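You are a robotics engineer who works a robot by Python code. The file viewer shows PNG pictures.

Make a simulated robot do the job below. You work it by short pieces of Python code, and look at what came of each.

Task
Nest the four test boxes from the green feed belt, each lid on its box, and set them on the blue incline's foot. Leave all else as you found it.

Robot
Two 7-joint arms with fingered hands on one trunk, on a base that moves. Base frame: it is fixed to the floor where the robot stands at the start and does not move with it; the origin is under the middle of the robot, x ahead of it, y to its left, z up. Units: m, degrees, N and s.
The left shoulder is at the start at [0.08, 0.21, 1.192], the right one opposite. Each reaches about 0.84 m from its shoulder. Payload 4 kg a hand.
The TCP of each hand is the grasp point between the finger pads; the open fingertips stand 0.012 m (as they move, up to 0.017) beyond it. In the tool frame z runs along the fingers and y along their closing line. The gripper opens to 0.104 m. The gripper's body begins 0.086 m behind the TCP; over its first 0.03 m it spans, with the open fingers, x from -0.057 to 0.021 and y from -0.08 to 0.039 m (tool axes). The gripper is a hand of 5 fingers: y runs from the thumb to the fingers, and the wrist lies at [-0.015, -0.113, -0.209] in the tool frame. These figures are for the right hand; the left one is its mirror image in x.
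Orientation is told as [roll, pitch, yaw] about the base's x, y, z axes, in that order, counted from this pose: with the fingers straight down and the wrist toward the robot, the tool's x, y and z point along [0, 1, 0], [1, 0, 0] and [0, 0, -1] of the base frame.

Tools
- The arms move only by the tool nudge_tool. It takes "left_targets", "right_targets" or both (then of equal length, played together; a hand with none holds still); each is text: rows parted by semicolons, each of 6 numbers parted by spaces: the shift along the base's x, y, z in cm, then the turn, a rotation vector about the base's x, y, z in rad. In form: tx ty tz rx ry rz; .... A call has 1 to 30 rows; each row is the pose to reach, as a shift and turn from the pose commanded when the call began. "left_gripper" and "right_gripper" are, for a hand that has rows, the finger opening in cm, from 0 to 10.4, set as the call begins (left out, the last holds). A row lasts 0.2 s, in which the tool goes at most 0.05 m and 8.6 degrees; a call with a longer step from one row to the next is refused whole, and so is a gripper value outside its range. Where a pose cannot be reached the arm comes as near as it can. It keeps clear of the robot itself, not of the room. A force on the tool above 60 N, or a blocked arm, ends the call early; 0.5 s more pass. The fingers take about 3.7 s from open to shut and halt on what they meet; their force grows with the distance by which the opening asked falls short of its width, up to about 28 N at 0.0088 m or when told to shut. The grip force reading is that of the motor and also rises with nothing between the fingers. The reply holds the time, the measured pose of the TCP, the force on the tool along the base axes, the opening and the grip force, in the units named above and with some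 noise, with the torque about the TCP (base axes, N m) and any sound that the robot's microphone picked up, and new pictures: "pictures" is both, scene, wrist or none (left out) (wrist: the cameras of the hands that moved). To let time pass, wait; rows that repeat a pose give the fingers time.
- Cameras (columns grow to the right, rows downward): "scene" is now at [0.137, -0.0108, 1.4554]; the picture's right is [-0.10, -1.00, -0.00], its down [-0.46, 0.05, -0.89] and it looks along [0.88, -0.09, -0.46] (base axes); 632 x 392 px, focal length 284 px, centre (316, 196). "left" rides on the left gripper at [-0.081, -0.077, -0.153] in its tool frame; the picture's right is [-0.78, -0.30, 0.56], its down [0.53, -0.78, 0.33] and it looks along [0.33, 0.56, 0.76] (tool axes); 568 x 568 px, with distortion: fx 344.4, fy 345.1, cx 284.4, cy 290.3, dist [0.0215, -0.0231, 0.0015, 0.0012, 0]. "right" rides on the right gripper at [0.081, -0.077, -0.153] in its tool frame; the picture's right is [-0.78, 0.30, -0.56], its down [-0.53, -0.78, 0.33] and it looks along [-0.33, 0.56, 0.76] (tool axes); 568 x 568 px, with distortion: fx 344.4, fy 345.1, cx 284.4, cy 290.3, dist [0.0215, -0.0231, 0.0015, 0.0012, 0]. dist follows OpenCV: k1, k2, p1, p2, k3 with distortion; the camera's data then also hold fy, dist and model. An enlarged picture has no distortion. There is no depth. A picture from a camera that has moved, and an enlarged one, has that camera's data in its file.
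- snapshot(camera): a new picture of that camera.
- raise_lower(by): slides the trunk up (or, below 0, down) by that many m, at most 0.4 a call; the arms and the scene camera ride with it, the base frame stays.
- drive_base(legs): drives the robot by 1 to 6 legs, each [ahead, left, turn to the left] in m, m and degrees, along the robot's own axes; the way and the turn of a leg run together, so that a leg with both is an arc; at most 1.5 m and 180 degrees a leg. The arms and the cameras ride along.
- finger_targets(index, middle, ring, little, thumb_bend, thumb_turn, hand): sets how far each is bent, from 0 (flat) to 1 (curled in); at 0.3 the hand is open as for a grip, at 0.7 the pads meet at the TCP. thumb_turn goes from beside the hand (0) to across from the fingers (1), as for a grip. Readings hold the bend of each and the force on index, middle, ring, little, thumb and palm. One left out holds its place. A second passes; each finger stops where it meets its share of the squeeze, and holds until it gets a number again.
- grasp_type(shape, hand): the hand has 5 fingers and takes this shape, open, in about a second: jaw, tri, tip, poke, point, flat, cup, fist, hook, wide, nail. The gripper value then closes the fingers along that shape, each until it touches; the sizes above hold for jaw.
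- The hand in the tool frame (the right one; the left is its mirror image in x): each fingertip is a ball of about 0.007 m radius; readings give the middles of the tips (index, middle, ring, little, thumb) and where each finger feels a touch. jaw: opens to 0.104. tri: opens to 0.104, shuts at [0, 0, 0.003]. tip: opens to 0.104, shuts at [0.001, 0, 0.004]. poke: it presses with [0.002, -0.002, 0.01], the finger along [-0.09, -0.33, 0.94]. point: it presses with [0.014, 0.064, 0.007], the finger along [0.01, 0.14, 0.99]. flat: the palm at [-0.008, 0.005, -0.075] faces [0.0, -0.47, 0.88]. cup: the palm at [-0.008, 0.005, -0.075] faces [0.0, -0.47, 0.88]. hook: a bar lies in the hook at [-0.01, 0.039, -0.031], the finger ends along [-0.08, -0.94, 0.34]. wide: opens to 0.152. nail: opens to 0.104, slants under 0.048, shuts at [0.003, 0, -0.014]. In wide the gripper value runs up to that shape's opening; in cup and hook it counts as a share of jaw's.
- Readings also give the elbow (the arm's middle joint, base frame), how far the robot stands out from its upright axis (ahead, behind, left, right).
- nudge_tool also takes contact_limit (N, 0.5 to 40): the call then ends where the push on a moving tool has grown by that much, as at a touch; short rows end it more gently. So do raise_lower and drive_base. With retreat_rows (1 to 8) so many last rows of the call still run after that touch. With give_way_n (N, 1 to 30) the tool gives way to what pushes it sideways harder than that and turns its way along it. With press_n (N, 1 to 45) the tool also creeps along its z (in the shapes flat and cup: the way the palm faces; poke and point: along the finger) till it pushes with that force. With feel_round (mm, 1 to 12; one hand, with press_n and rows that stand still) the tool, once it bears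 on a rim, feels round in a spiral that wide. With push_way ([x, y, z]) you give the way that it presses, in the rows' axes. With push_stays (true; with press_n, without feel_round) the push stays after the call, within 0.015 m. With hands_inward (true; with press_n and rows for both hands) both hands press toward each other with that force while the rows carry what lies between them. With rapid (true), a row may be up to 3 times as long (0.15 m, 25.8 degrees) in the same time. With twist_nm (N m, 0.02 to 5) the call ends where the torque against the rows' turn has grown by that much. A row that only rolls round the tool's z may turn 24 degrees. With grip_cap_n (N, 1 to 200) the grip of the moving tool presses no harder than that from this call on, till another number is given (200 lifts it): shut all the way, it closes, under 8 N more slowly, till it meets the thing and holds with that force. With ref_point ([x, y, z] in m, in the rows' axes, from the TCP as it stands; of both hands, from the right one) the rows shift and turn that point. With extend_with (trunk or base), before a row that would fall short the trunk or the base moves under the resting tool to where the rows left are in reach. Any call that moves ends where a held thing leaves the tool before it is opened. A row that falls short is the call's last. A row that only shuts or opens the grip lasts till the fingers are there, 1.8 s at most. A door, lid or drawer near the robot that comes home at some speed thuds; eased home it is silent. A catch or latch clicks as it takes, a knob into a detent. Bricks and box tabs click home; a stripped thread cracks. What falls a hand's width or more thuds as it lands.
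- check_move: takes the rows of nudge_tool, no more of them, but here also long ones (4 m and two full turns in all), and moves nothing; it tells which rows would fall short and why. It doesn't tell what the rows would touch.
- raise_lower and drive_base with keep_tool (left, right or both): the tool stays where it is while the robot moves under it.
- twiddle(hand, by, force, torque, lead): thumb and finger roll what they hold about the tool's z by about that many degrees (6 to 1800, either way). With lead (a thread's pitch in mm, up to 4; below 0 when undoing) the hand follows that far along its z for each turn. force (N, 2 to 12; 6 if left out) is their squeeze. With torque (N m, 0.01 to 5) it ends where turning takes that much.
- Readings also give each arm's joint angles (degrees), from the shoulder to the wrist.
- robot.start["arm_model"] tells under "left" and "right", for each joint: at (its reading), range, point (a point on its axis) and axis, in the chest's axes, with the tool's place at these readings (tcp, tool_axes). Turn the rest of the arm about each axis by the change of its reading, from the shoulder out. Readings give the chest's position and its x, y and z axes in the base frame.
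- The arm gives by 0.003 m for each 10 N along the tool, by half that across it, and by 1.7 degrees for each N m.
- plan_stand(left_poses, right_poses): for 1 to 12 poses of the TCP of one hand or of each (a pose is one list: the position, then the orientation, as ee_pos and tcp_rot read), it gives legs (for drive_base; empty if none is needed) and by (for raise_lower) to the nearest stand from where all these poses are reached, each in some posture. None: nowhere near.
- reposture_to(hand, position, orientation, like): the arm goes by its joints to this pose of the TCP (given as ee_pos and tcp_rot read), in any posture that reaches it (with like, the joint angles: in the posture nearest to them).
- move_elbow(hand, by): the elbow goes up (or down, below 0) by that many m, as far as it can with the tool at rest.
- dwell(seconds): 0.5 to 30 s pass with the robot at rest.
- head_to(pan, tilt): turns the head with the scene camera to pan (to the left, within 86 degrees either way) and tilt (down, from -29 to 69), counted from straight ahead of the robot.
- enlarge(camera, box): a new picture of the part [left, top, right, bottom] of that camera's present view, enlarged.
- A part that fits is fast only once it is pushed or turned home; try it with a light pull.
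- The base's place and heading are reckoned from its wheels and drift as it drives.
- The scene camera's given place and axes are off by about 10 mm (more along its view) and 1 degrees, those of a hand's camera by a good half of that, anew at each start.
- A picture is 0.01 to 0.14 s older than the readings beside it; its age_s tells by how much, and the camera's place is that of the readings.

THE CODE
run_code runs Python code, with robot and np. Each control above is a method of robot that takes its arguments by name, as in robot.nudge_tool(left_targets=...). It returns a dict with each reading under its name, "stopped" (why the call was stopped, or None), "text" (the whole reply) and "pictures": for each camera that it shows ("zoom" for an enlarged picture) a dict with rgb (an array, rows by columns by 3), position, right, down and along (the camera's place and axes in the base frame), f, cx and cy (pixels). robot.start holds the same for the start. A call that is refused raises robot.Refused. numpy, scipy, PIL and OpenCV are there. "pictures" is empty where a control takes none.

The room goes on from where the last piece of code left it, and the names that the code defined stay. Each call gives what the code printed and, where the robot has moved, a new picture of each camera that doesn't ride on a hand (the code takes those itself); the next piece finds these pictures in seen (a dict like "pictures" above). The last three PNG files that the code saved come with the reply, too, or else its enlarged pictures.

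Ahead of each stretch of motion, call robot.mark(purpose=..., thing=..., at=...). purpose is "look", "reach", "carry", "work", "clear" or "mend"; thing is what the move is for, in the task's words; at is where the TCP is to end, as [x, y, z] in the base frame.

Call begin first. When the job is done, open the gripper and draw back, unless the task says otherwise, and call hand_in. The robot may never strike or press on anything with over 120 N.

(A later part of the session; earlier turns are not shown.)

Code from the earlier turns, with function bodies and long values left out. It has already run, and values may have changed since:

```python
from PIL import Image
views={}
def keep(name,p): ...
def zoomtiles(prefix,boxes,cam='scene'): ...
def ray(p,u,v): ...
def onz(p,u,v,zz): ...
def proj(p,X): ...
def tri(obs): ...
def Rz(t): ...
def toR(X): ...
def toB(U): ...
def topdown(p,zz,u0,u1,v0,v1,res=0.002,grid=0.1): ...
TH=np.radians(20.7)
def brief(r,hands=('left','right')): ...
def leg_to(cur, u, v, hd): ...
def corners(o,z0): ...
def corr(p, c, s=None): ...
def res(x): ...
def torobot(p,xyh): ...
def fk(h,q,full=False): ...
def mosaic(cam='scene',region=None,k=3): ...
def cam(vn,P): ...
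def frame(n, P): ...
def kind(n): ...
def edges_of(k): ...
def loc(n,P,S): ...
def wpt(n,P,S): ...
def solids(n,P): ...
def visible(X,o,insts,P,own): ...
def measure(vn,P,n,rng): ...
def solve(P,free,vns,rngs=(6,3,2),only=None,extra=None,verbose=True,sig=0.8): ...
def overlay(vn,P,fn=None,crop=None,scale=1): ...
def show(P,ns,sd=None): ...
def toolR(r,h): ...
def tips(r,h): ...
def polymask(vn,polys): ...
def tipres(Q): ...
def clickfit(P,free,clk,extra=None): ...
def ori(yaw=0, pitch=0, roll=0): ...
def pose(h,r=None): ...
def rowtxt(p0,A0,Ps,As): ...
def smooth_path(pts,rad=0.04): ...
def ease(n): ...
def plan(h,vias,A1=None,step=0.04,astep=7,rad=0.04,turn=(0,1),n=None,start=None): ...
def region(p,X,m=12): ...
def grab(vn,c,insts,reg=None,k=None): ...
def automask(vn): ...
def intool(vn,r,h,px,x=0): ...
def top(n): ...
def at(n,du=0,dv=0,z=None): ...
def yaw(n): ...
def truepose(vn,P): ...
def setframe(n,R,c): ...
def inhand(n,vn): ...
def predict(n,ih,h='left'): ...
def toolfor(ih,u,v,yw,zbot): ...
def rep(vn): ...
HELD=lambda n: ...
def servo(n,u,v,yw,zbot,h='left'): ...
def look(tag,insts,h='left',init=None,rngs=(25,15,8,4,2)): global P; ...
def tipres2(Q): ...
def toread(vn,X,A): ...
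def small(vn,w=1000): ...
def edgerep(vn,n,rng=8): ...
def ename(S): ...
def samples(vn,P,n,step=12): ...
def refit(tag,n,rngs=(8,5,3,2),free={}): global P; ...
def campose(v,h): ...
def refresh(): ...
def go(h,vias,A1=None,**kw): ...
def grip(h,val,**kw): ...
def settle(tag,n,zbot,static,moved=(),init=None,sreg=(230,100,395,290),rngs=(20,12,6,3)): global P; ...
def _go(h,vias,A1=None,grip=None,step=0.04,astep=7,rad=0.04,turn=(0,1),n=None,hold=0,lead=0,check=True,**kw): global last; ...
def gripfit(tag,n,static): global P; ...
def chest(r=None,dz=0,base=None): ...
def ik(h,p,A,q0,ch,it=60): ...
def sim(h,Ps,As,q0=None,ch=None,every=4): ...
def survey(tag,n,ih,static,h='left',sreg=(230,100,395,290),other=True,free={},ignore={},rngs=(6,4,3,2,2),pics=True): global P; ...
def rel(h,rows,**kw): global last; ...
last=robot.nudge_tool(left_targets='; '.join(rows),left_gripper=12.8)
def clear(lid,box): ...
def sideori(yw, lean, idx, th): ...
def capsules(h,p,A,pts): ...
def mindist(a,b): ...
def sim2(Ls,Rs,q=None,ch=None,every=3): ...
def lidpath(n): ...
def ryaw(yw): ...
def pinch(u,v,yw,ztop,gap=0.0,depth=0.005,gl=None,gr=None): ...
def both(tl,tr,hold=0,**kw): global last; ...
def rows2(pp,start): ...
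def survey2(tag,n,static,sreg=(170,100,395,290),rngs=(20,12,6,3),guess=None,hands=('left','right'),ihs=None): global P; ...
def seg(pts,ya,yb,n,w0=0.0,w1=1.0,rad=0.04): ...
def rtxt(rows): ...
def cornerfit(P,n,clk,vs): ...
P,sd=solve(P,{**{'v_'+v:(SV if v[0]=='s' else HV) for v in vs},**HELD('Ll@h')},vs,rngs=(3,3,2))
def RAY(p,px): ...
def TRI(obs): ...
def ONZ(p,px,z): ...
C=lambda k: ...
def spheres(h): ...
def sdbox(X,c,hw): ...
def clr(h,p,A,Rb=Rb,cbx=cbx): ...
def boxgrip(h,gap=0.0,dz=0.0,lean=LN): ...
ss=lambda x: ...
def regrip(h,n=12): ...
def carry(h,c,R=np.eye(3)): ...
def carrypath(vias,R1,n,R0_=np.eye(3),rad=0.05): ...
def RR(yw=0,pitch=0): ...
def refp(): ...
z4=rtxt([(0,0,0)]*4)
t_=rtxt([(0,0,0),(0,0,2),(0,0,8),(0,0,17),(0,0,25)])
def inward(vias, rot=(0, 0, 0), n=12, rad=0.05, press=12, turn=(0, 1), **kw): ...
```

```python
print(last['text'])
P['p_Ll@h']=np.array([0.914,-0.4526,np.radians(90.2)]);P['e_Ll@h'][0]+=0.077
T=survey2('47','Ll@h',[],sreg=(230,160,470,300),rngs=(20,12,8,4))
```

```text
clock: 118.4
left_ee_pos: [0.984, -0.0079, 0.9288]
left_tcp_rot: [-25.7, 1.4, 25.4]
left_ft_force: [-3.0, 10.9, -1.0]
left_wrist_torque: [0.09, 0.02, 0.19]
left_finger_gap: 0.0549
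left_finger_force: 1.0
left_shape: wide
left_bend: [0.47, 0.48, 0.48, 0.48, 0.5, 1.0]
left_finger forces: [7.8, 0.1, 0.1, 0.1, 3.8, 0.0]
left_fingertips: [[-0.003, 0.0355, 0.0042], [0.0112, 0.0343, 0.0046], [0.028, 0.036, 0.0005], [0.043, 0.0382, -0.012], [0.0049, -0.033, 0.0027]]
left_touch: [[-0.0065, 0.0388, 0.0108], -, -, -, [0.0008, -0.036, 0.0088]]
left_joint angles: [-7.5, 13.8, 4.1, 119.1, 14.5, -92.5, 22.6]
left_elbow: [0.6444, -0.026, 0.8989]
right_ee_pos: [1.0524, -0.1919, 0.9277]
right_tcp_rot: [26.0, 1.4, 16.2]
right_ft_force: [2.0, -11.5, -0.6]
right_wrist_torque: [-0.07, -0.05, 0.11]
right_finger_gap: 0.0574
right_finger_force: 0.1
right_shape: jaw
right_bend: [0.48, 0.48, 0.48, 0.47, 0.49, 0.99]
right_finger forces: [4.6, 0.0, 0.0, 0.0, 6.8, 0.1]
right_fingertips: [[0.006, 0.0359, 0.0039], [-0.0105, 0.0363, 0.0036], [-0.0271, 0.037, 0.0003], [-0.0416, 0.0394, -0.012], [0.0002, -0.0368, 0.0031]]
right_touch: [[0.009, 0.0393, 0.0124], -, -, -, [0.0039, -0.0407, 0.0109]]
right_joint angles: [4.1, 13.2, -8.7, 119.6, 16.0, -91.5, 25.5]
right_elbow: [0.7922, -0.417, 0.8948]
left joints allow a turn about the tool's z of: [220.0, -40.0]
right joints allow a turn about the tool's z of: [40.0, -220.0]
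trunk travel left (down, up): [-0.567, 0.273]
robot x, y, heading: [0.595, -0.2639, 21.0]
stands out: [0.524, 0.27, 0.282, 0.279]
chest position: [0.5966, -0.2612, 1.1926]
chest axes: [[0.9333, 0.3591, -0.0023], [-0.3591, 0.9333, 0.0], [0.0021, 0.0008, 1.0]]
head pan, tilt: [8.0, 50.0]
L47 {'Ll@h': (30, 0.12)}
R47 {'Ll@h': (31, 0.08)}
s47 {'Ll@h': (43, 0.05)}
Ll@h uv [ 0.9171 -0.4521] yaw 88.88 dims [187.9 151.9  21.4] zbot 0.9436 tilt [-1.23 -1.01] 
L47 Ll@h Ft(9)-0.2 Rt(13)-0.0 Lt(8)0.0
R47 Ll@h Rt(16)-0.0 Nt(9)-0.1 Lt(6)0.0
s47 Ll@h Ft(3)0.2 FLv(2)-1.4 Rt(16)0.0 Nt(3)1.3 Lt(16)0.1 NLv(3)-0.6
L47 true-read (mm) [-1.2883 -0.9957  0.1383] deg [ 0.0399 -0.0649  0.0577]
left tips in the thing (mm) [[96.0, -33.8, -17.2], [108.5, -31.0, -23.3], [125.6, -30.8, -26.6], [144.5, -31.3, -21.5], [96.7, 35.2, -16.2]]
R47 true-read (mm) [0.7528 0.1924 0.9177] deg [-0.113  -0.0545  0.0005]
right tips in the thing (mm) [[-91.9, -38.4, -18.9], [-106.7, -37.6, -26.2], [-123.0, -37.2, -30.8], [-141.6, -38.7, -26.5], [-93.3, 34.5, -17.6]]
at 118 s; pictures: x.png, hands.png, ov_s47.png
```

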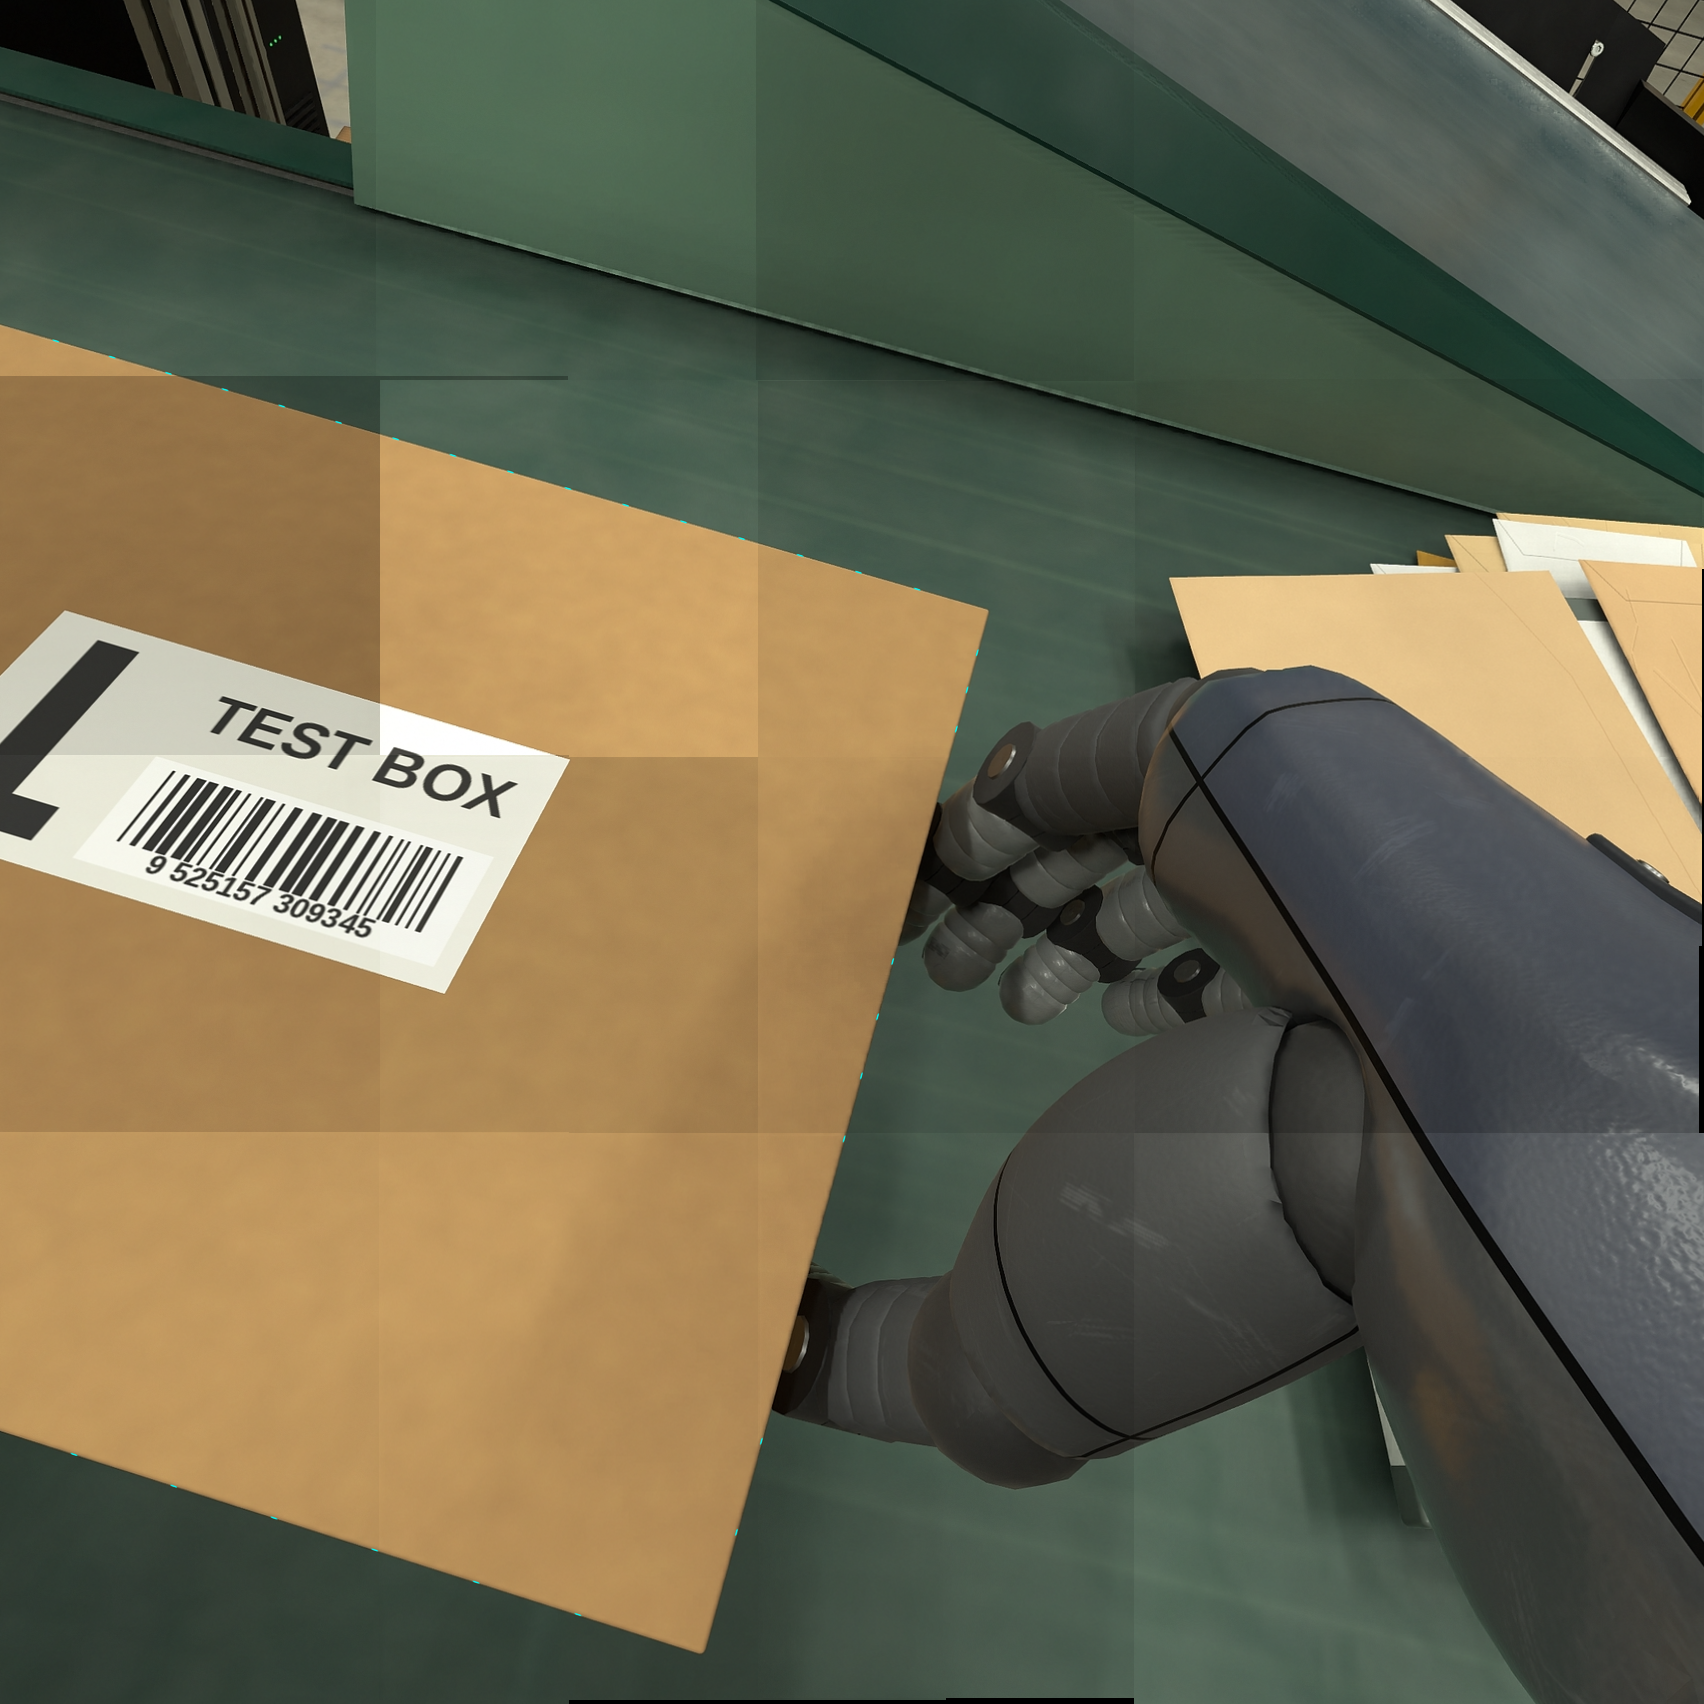

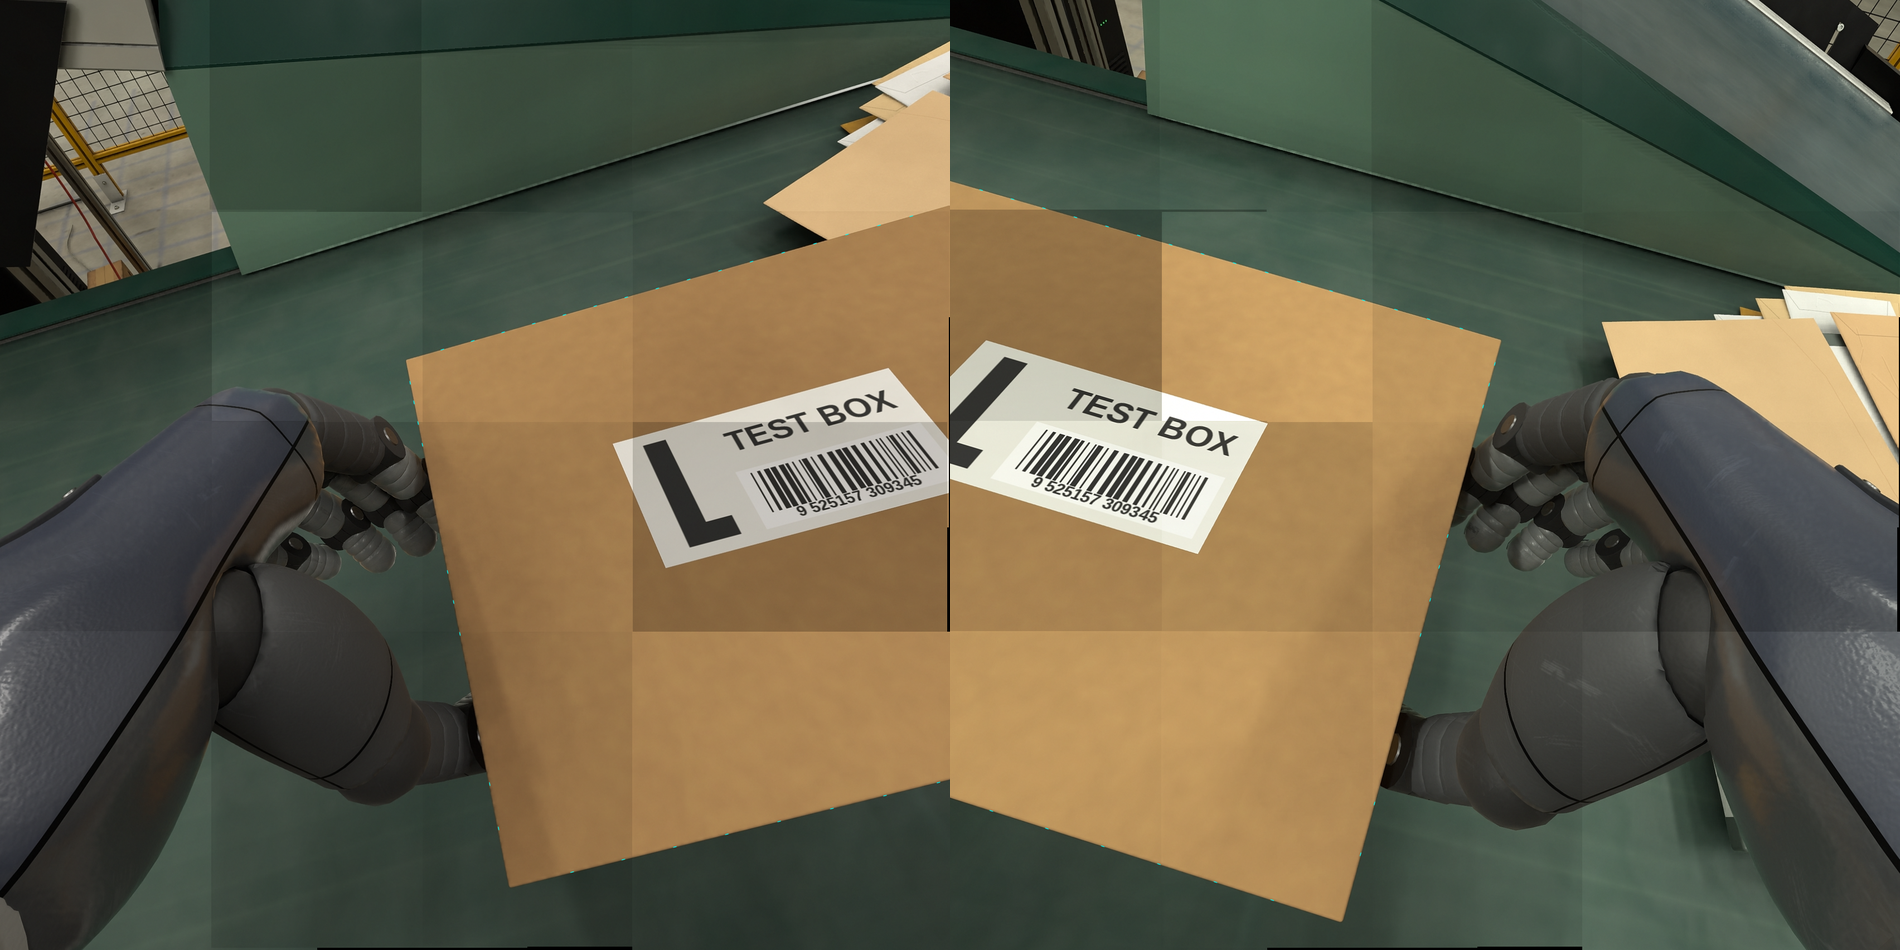

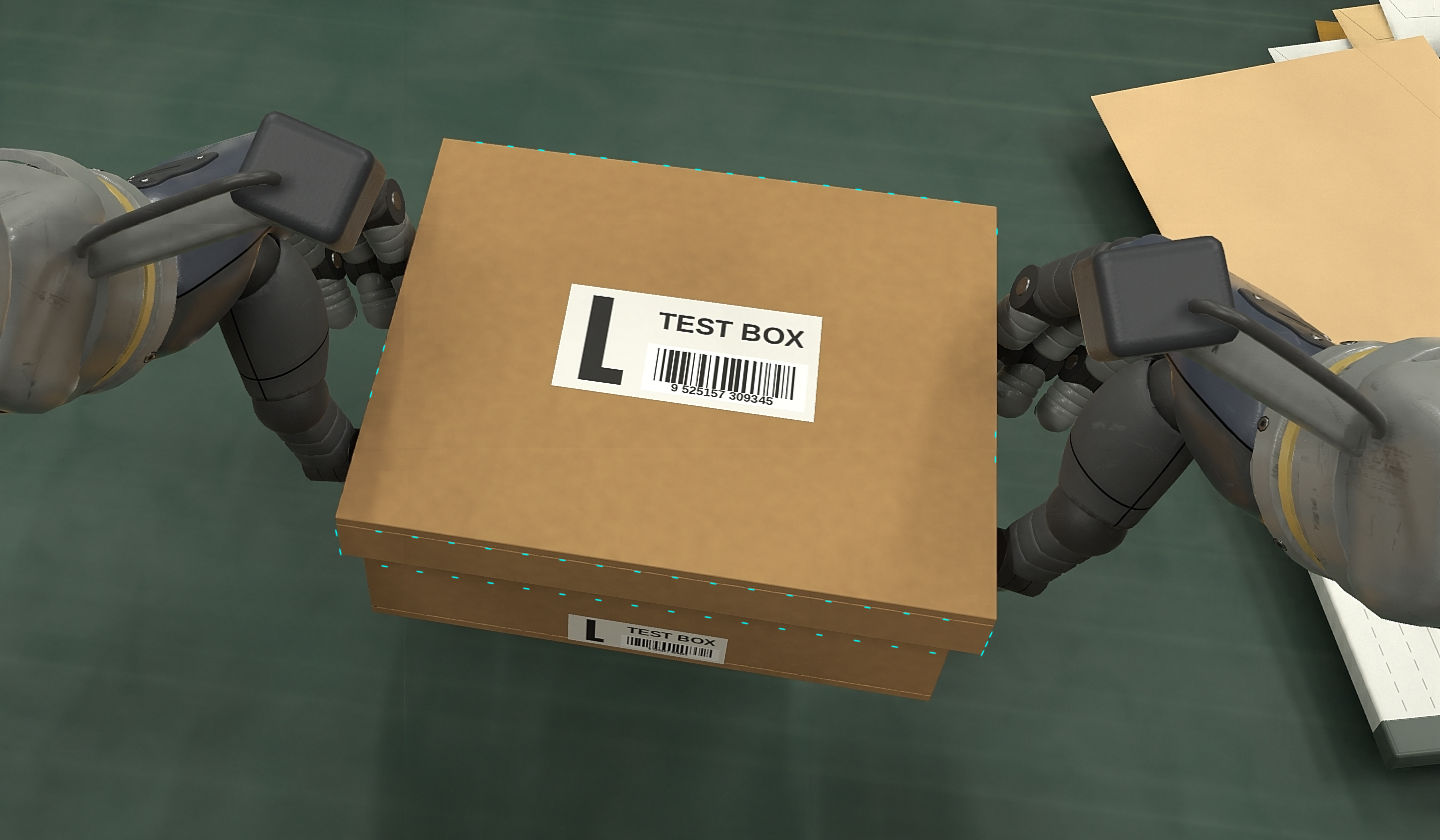

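```python
def drive(wps,**kw):
    global last
    cur=list(last['robot x, y, heading']);legs=[]
    for u,v,hd in wps:
        legs.append([round(x,4) for x in leg_to(cur,u,v,hd)]);cur=[*toB([u,v,0])[:2],hd+np.degrees(TH)]
    print(legs);last=robot.drive_base(legs=legs,**kw);brief(last);refresh()
    x=last['robot x, y, heading'];print('room',toR([x[0],x[1],0])[:2].round(3),round(x[2]-np.degrees(TH),1),last['stands out'])
    for h in('left','right'): print(h,last[h+'_fingertips'])
drive([(0.30,-0.456,0.3)])
for h in('left','right'): views['d1'+h]=robot.snapshot(camera=h)['pictures'][h]
Image.fromarray(np.hstack([views['d1'+h]['rgb'] for h in('left','right')])).resize((1900,950)).save('hands.png')
```

```text
[[-0.1633, 0.002, 0.0]]
t 120.4 stopped: None base [0.441, -0.3211, 21.5] chest [0.4435, -0.3191, 1.192]
left pos [0.8312, -0.0642, 0.9293] room [ 0.7548 -0.3539  0.9293] rot [-25.9, 1.5, 25.5] F [-4.1, 8.6, -1.3] T [0.09, -0.03, 0.19] gap 0.0555 grip 0.7 ff [7.2, 0.0, 0.1, 0.1, 2.7, 0.0] elbow(room) [ 0.4301 -0.2517  0.8963] q [-7.6, 13.7, 4.1, 119.2, 14.6, -92.5, 22.7]
right pos [0.9005, -0.2448, 0.9279] room [ 0.7558 -0.5473  0.9279] rot [25.9, 1.5, 15.9] F [3.9, -8.6, -1.5] T [-0.06, 0.03, -0.21] gap 0.0534 grip 0.4 ff [7.7, 0.0, 0.0, 0.0, 2.2, 0.1] elbow(room) [ 0.4306 -0.6677  0.8973] q [3.9, 13.1, -8.9, 119.7, 15.5, -91.4, 26.2]
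   left_touch : [[-0.007, 0.0377, 0.0116], None, None, None, [-0.0011, -0.0377, 0.0064]]
   right_touch : [[0.0073, 0.0371, 0.0107], None, None, None, [0.0013, -0.0349, 0.0107]]
room [ 0.299 -0.456] 0.8 [0.523, 0.27, 0.283, 0.279]
left [[-0.004, 0.0347, 0.0033], [0.0112, 0.0343, 0.0046], [0.028, 0.036, 0.0005], [0.043, 0.0382, -0.012], [0.0043, -0.0349, 0.0021]]
right [[0.0032, 0.0346, 0.0038], [-0.0111, 0.0348, 0.0041], [-0.0271, 0.037, 0.0003], [-0.0416, 0.0394, -0.012], [-0.0026, -0.0329, 0.0022]]
at 120 s; pictures: scene, hands.png
```

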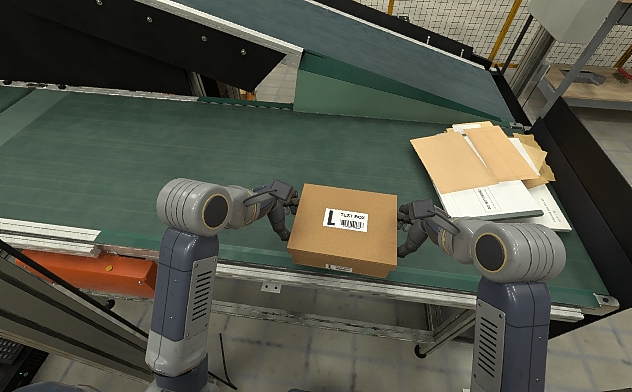

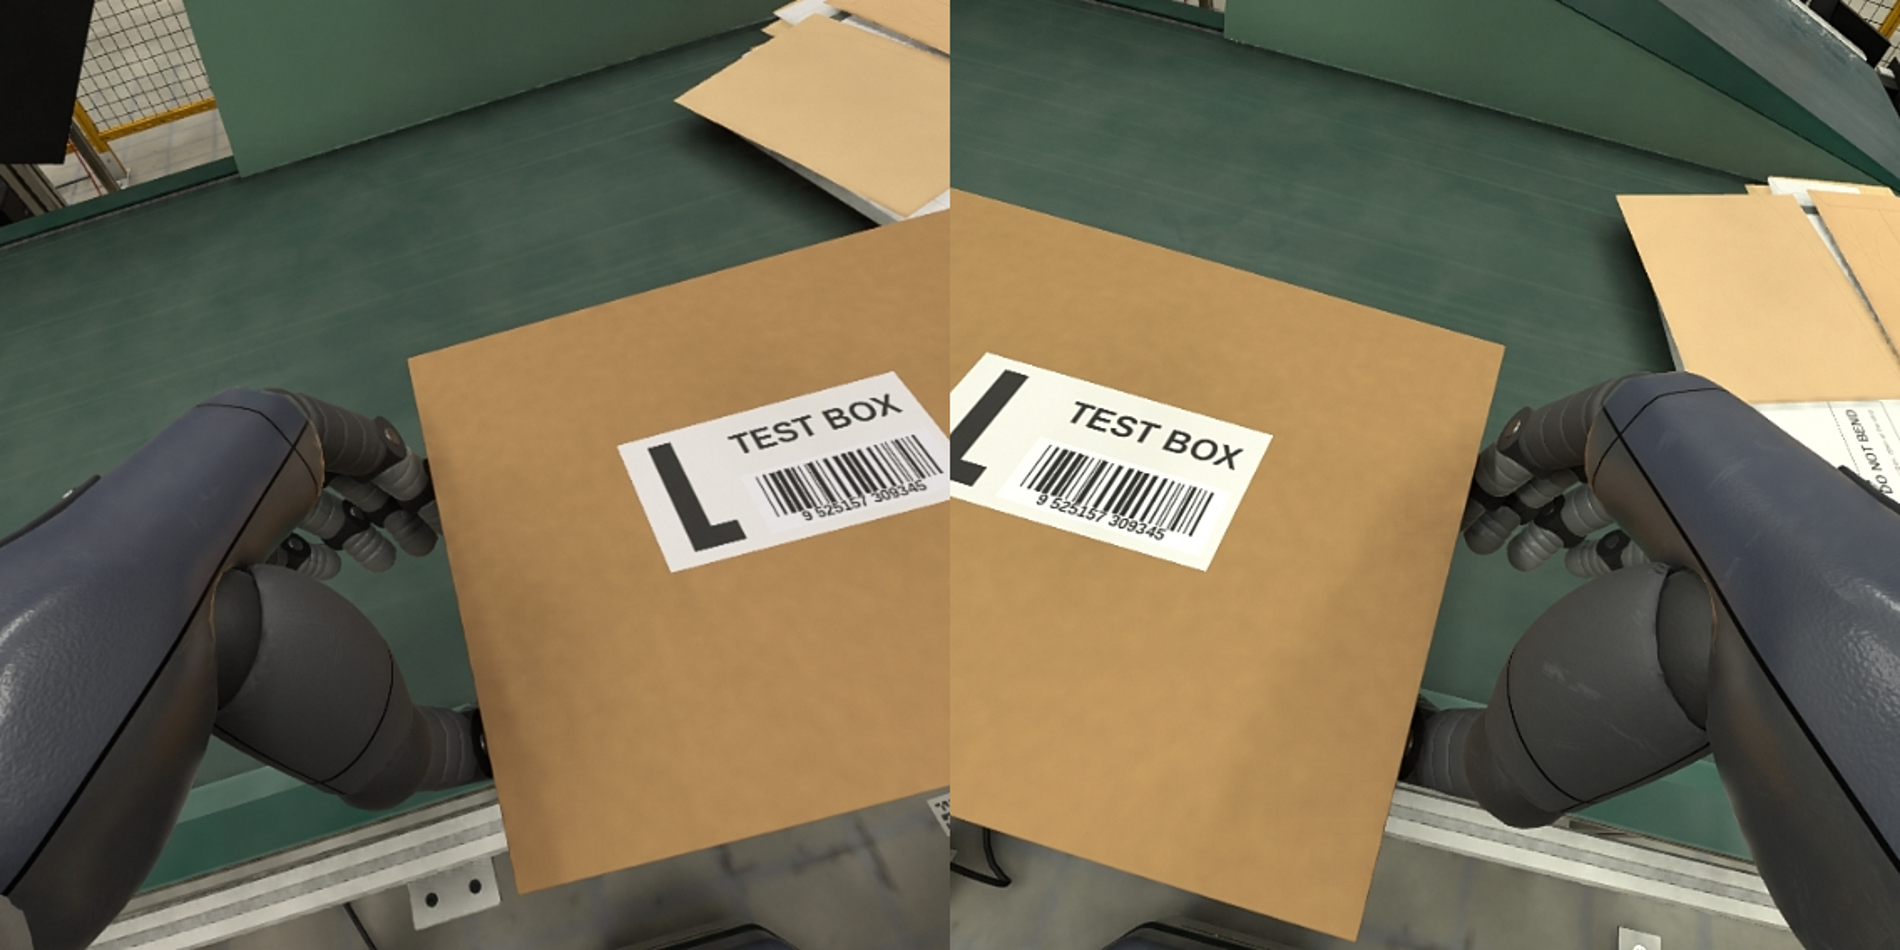

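```python
last=robot.dwell(seconds=3);brief(last)
for h in('left','right'): print(h,last[h+'_fingertips'],last[h+'_bend']);views['d2'+h]=robot.snapshot(camera=h)['pictures'][h]
Image.fromarray(np.hstack([views['d2'+h]['rgb'] for h in('left','right')])).resize((1900,950)).save('hands.png')
```

```text
t 123.4 stopped: None base [0.4411, -0.3211, 21.5] chest [0.4436, -0.3191, 1.192]
left pos [0.8312, -0.0643, 0.9295] room [ 0.7548 -0.354   0.9295] rot [-25.9, 1.5, 25.5] F [-3.8, 9.3, -0.7] T [0.09, -0.01, 0.2] gap 0.0555 grip 0.8 ff [7.1, 0.1, 0.1, 0.0, 2.9, 0.0] elbow(room) [ 0.4301 -0.2517  0.8963] q [-7.6, 13.7, 4.1, 119.2, 14.6, -92.5, 22.7]
right pos [0.9004, -0.2449, 0.9281] room [ 0.7557 -0.5474  0.9281] rot [25.9, 1.5, 16.0] F [4.0, -9.6, -1.0] T [-0.12, 0.0, -0.18] gap 0.0548 grip 0.5 ff [7.5, 0.0, 0.0, 0.0, 2.3, 0.0] elbow(room) [ 0.4306 -0.6677  0.8973] q [3.9, 13.1, -8.9, 119.7, 15.5, -91.4, 26.2]
   left_mean force : [-3.78, 9.21, -1.28]
   left_touch : [[-0.0068, 0.0375, 0.0108], None, None, None, [-0.0014, -0.0383, 0.0067]]
   right_mean force : [3.68, -9.28, -1.54]
   right_touch : [[0.0069, 0.0387, 0.0109], None, None, None, [0.001, -0.0372, 0.0099]]
left [[-0.0037, 0.0357, 0.0045], [0.0112, 0.0343, 0.0046], [0.028, 0.036, 0.0005], [0.043, 0.0382, -0.012], [0.0043, -0.0349, 0.0021]] [0.48, 0.48, 0.48, 0.48, 0.5, 1.0]
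right [[0.0032, 0.0346, 0.0038], [-0.0111, 0.0348, 0.0041], [-0.0271, 0.037, 0.0003], [-0.0416, 0.0394, -0.012], [-0.003, -0.0342, 0.0021]] [0.48, 0.48, 0.48, 0.47, 0.5, 1.0]
at 123 s; pictures: scene, hands.png
```

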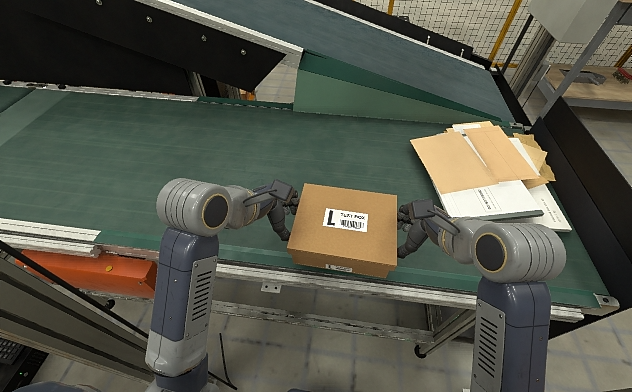

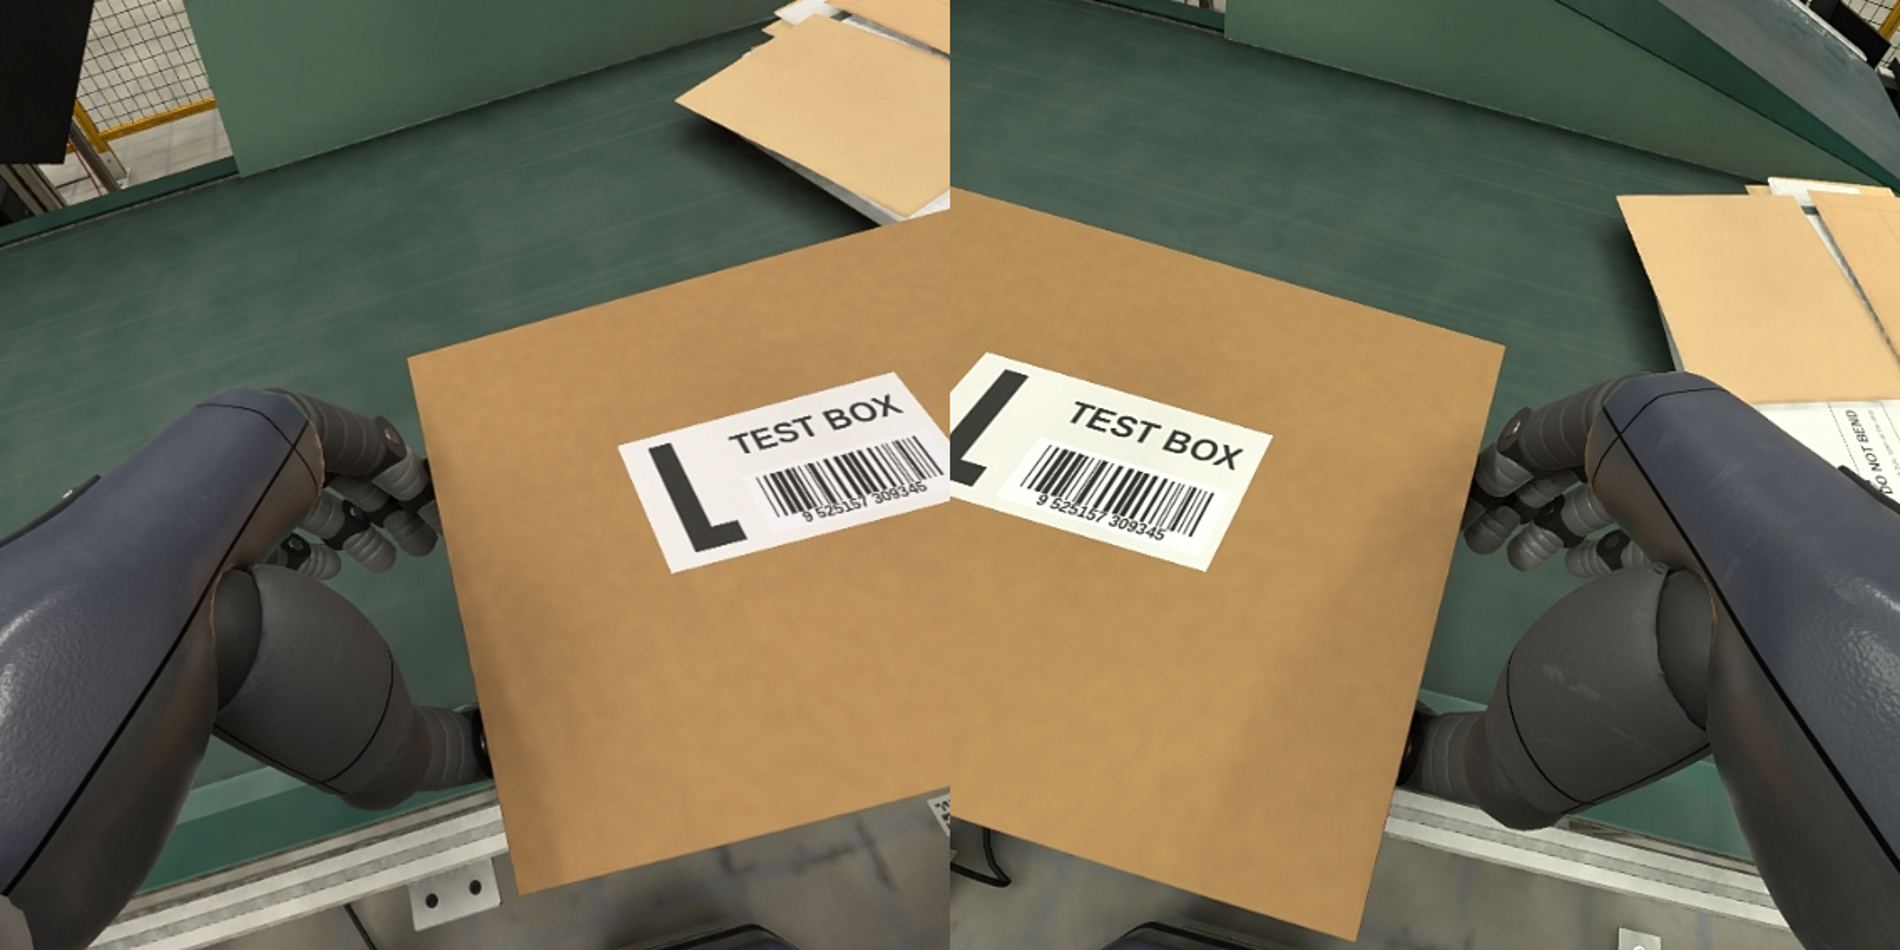

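```python
def arcpts(a,b,n=20):
    th=np.radians(b[2]-a[2]);d=np.array([b[0]-a[0],b[1]-a[1],0]);w=Rz(-(np.radians(a[2])+th/2))@d/np.sinc(th/2/np.pi);out=[]
    for s in np.linspace(0,1,n+1):
        q=Rz(np.radians(a[2])+th*s/2)@w*s*np.sinc(th*s/2/np.pi);out.append((a[0]+q[0],a[1]+q[1],a[2]+np.degrees(th)*s))
    return out
FP=np.array([[0,0,0.28],[0.08,0.21,0.075],[0.08,-0.21,0.075],[0.2,0.21,0.065],[0.2,-0.21,0.065],[0.34,0.21,0.073],[0.34,-0.21,0.073],[0.46,0.15,0.065],[0.46,-0.15,0.065],[0.51,0.08,0.022],[0.51,-0.08,0.022]])
OB={'Rpost':(0.49,0.58,-1.10,-1.02),'Lpost':(0.47,0.55,-0.005,0.07),'cartons':(-0.7,-0.1,-2.1,-1.5),'rack':(-0.7,-0.05,-3.5,-2.1),'panel':(0.75,1.34,-1.13,-1.05),'cabinet':(2.07,2.24,-1.55,-1.3)}
def sweep(wps):
    for a,b in zip(wps,wps[1:]):
        res={}
        for u,v,hd in arcpts(a,b):
            c=(Rz(np.radians(hd))[:2,:2]@FP[:,:2].T).T+[u,v]
            for k,o in OB.items():
                d=sdbox(c,[(o[0]+o[1])/2,(o[2]+o[3])/2],[(o[1]-o[0])/2,(o[3]-o[2])/2])-FP[:,2]
                if len(o)>4: d=d[:1]
                res[k]=min(res.get(k,9),d.min())
        print(a,'->',b,{k:round(float(x),3) for k,x in res.items() if x<0.3})
sweep([(0.299,-0.456,0.8),(0.08,-0.38,-88)])
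sweep([(0.299,-0.456,0.8),(0.18,-0.44,-15),(0.07,-0.42,-88)])
Image.fromarray(views['m1']['rgb']).save('a.png')
p=mosaic('scene',(0,0,632,392),3);keep('m7',p) if False else views.__setitem__('m7',p);Image.fromarray(p['rgb']).save('b.png')
```

```text
(0.299, -0.456, 0.8) -> (0.08, -0.38, -88) {'Rpost': 0.088, 'Lpost': 0.173, 'panel': 0.235}
(0.299, -0.456, 0.8) -> (0.18, -0.44, -15) {'Rpost': 0.218, 'Lpost': 0.173}
(0.18, -0.44, -15) -> (0.07, -0.42, -88) {'Rpost': 0.121, 'Lpost': 0.222, 'panel': 0.294}
at 123 s; pictures: a.png, b.png
```

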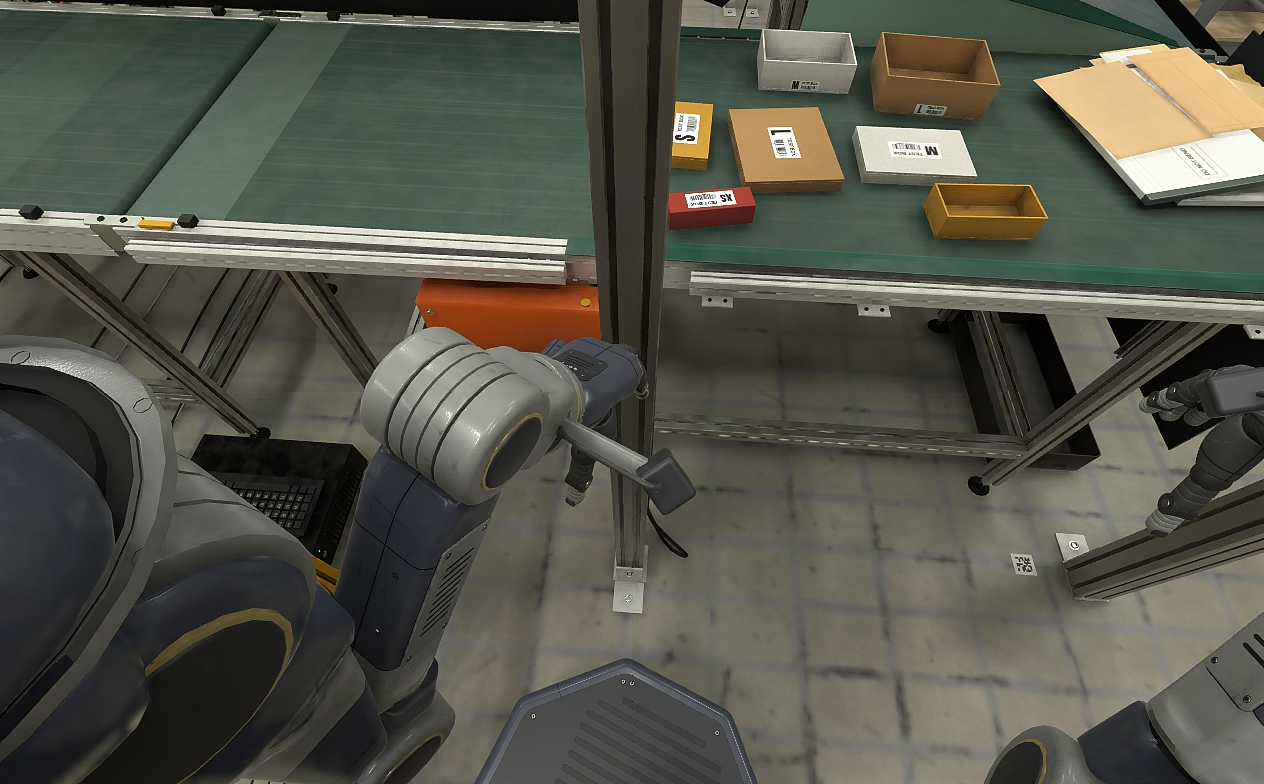

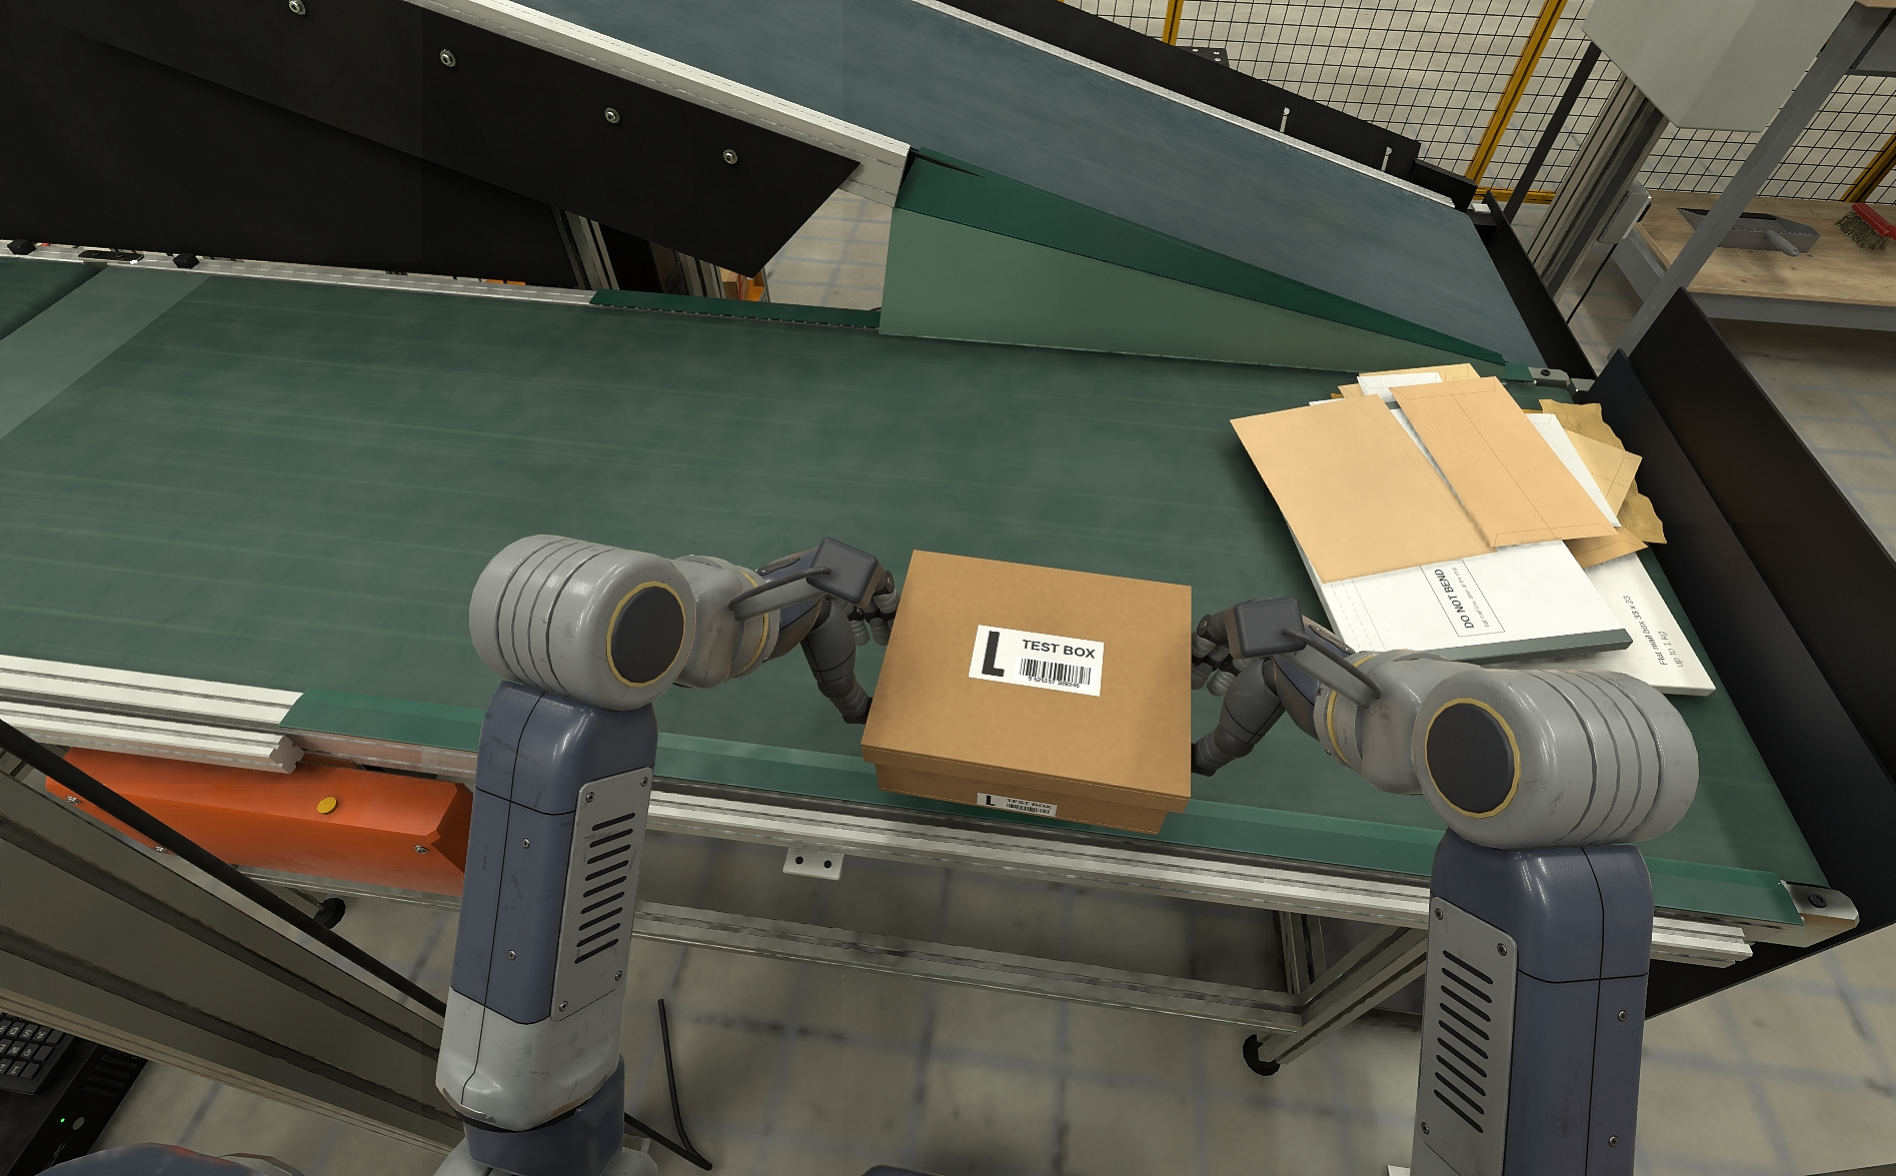

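```python
sweep([(0.299,-0.456,0.8),(0.07,-0.36,-87)])
drive([(0.07,-0.36,-87)])
def shots(tag,k=3):
    p=mosaic('scene',(0,0,632,392),k);views['m'+tag]=p;Image.fromarray(p['rgb']).save('a.png')
    for h in('left','right'): views['d'+tag+h]=robot.snapshot(camera=h)['pictures'][h]
    Image.fromarray(np.hstack([views['d'+tag+h]['rgb'] for h in('left','right')])).resize((1900,950)).save('hands.png')
shots('8')
```

```text
(0.299, -0.456, 0.8) -> (0.07, -0.36, -87) {'Rpost': 0.098, 'Lpost': 0.173, 'panel': 0.243}
[[-0.2576, -0.0953, -87.8]]
t 127.7 stopped: None base [0.1891, -0.3047, -67.5] chest [0.1908, -0.3082, 1.1904]
left pos [0.4515, -0.6903, 0.9282] room [ 0.1783 -0.8053  0.9282] rot [-25.8, 1.5, -63.3] F [8.2, 3.1, -1.9] T [0.01, -0.1, 0.17] gap 0.0555 grip 1.8 ff [7.1, 0.1, 0.1, 0.0, 2.9, 0.0] elbow(room) [ 0.2707 -0.4776  0.8949] q [-7.6, 13.8, 4.1, 119.2, 14.6, -92.5, 22.7]
right pos [0.2732, -0.7627, 0.928] room [-0.014 -0.81   0.928] rot [25.9, 1.6, -72.8] F [-8.8, -2.4, -1.2] T [-0.02, 0.09, -0.24] gap 0.0548 grip 0.6 ff [7.6, 0.0, 0.0, 0.0, 2.3, 0.0] elbow(room) [-0.144  -0.488   0.8961] q [3.9, 13.2, -8.9, 119.7, 15.6, -91.4, 26.1]
   left_touch : [[-0.0074, 0.0379, 0.0112], None, None, None, [-0.0006, -0.0382, 0.0066]]
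   right_touch : [[0.0069, 0.0377, 0.011], None, None, None, [0.0008, -0.0366, 0.0096]]
   cut short : leg 1
room [ 0.069 -0.352] -88.2 [0.524, 0.27, 0.282, 0.279]
left [[-0.0037, 0.0357, 0.0045], [0.0112, 0.0343, 0.0046], [0.028, 0.036, 0.0005], [0.043, 0.0382, -0.012], [0.0043, -0.0349, 0.0021]]
right [[0.0032, 0.0346, 0.0038], [-0.0111, 0.0348, 0.0041], [-0.0271, 0.037, 0.0003], [-0.0416, 0.0394, -0.012], [-0.003, -0.0342, 0.0021]]
at 128 s; pictures: scene, a.png, hands.png
```

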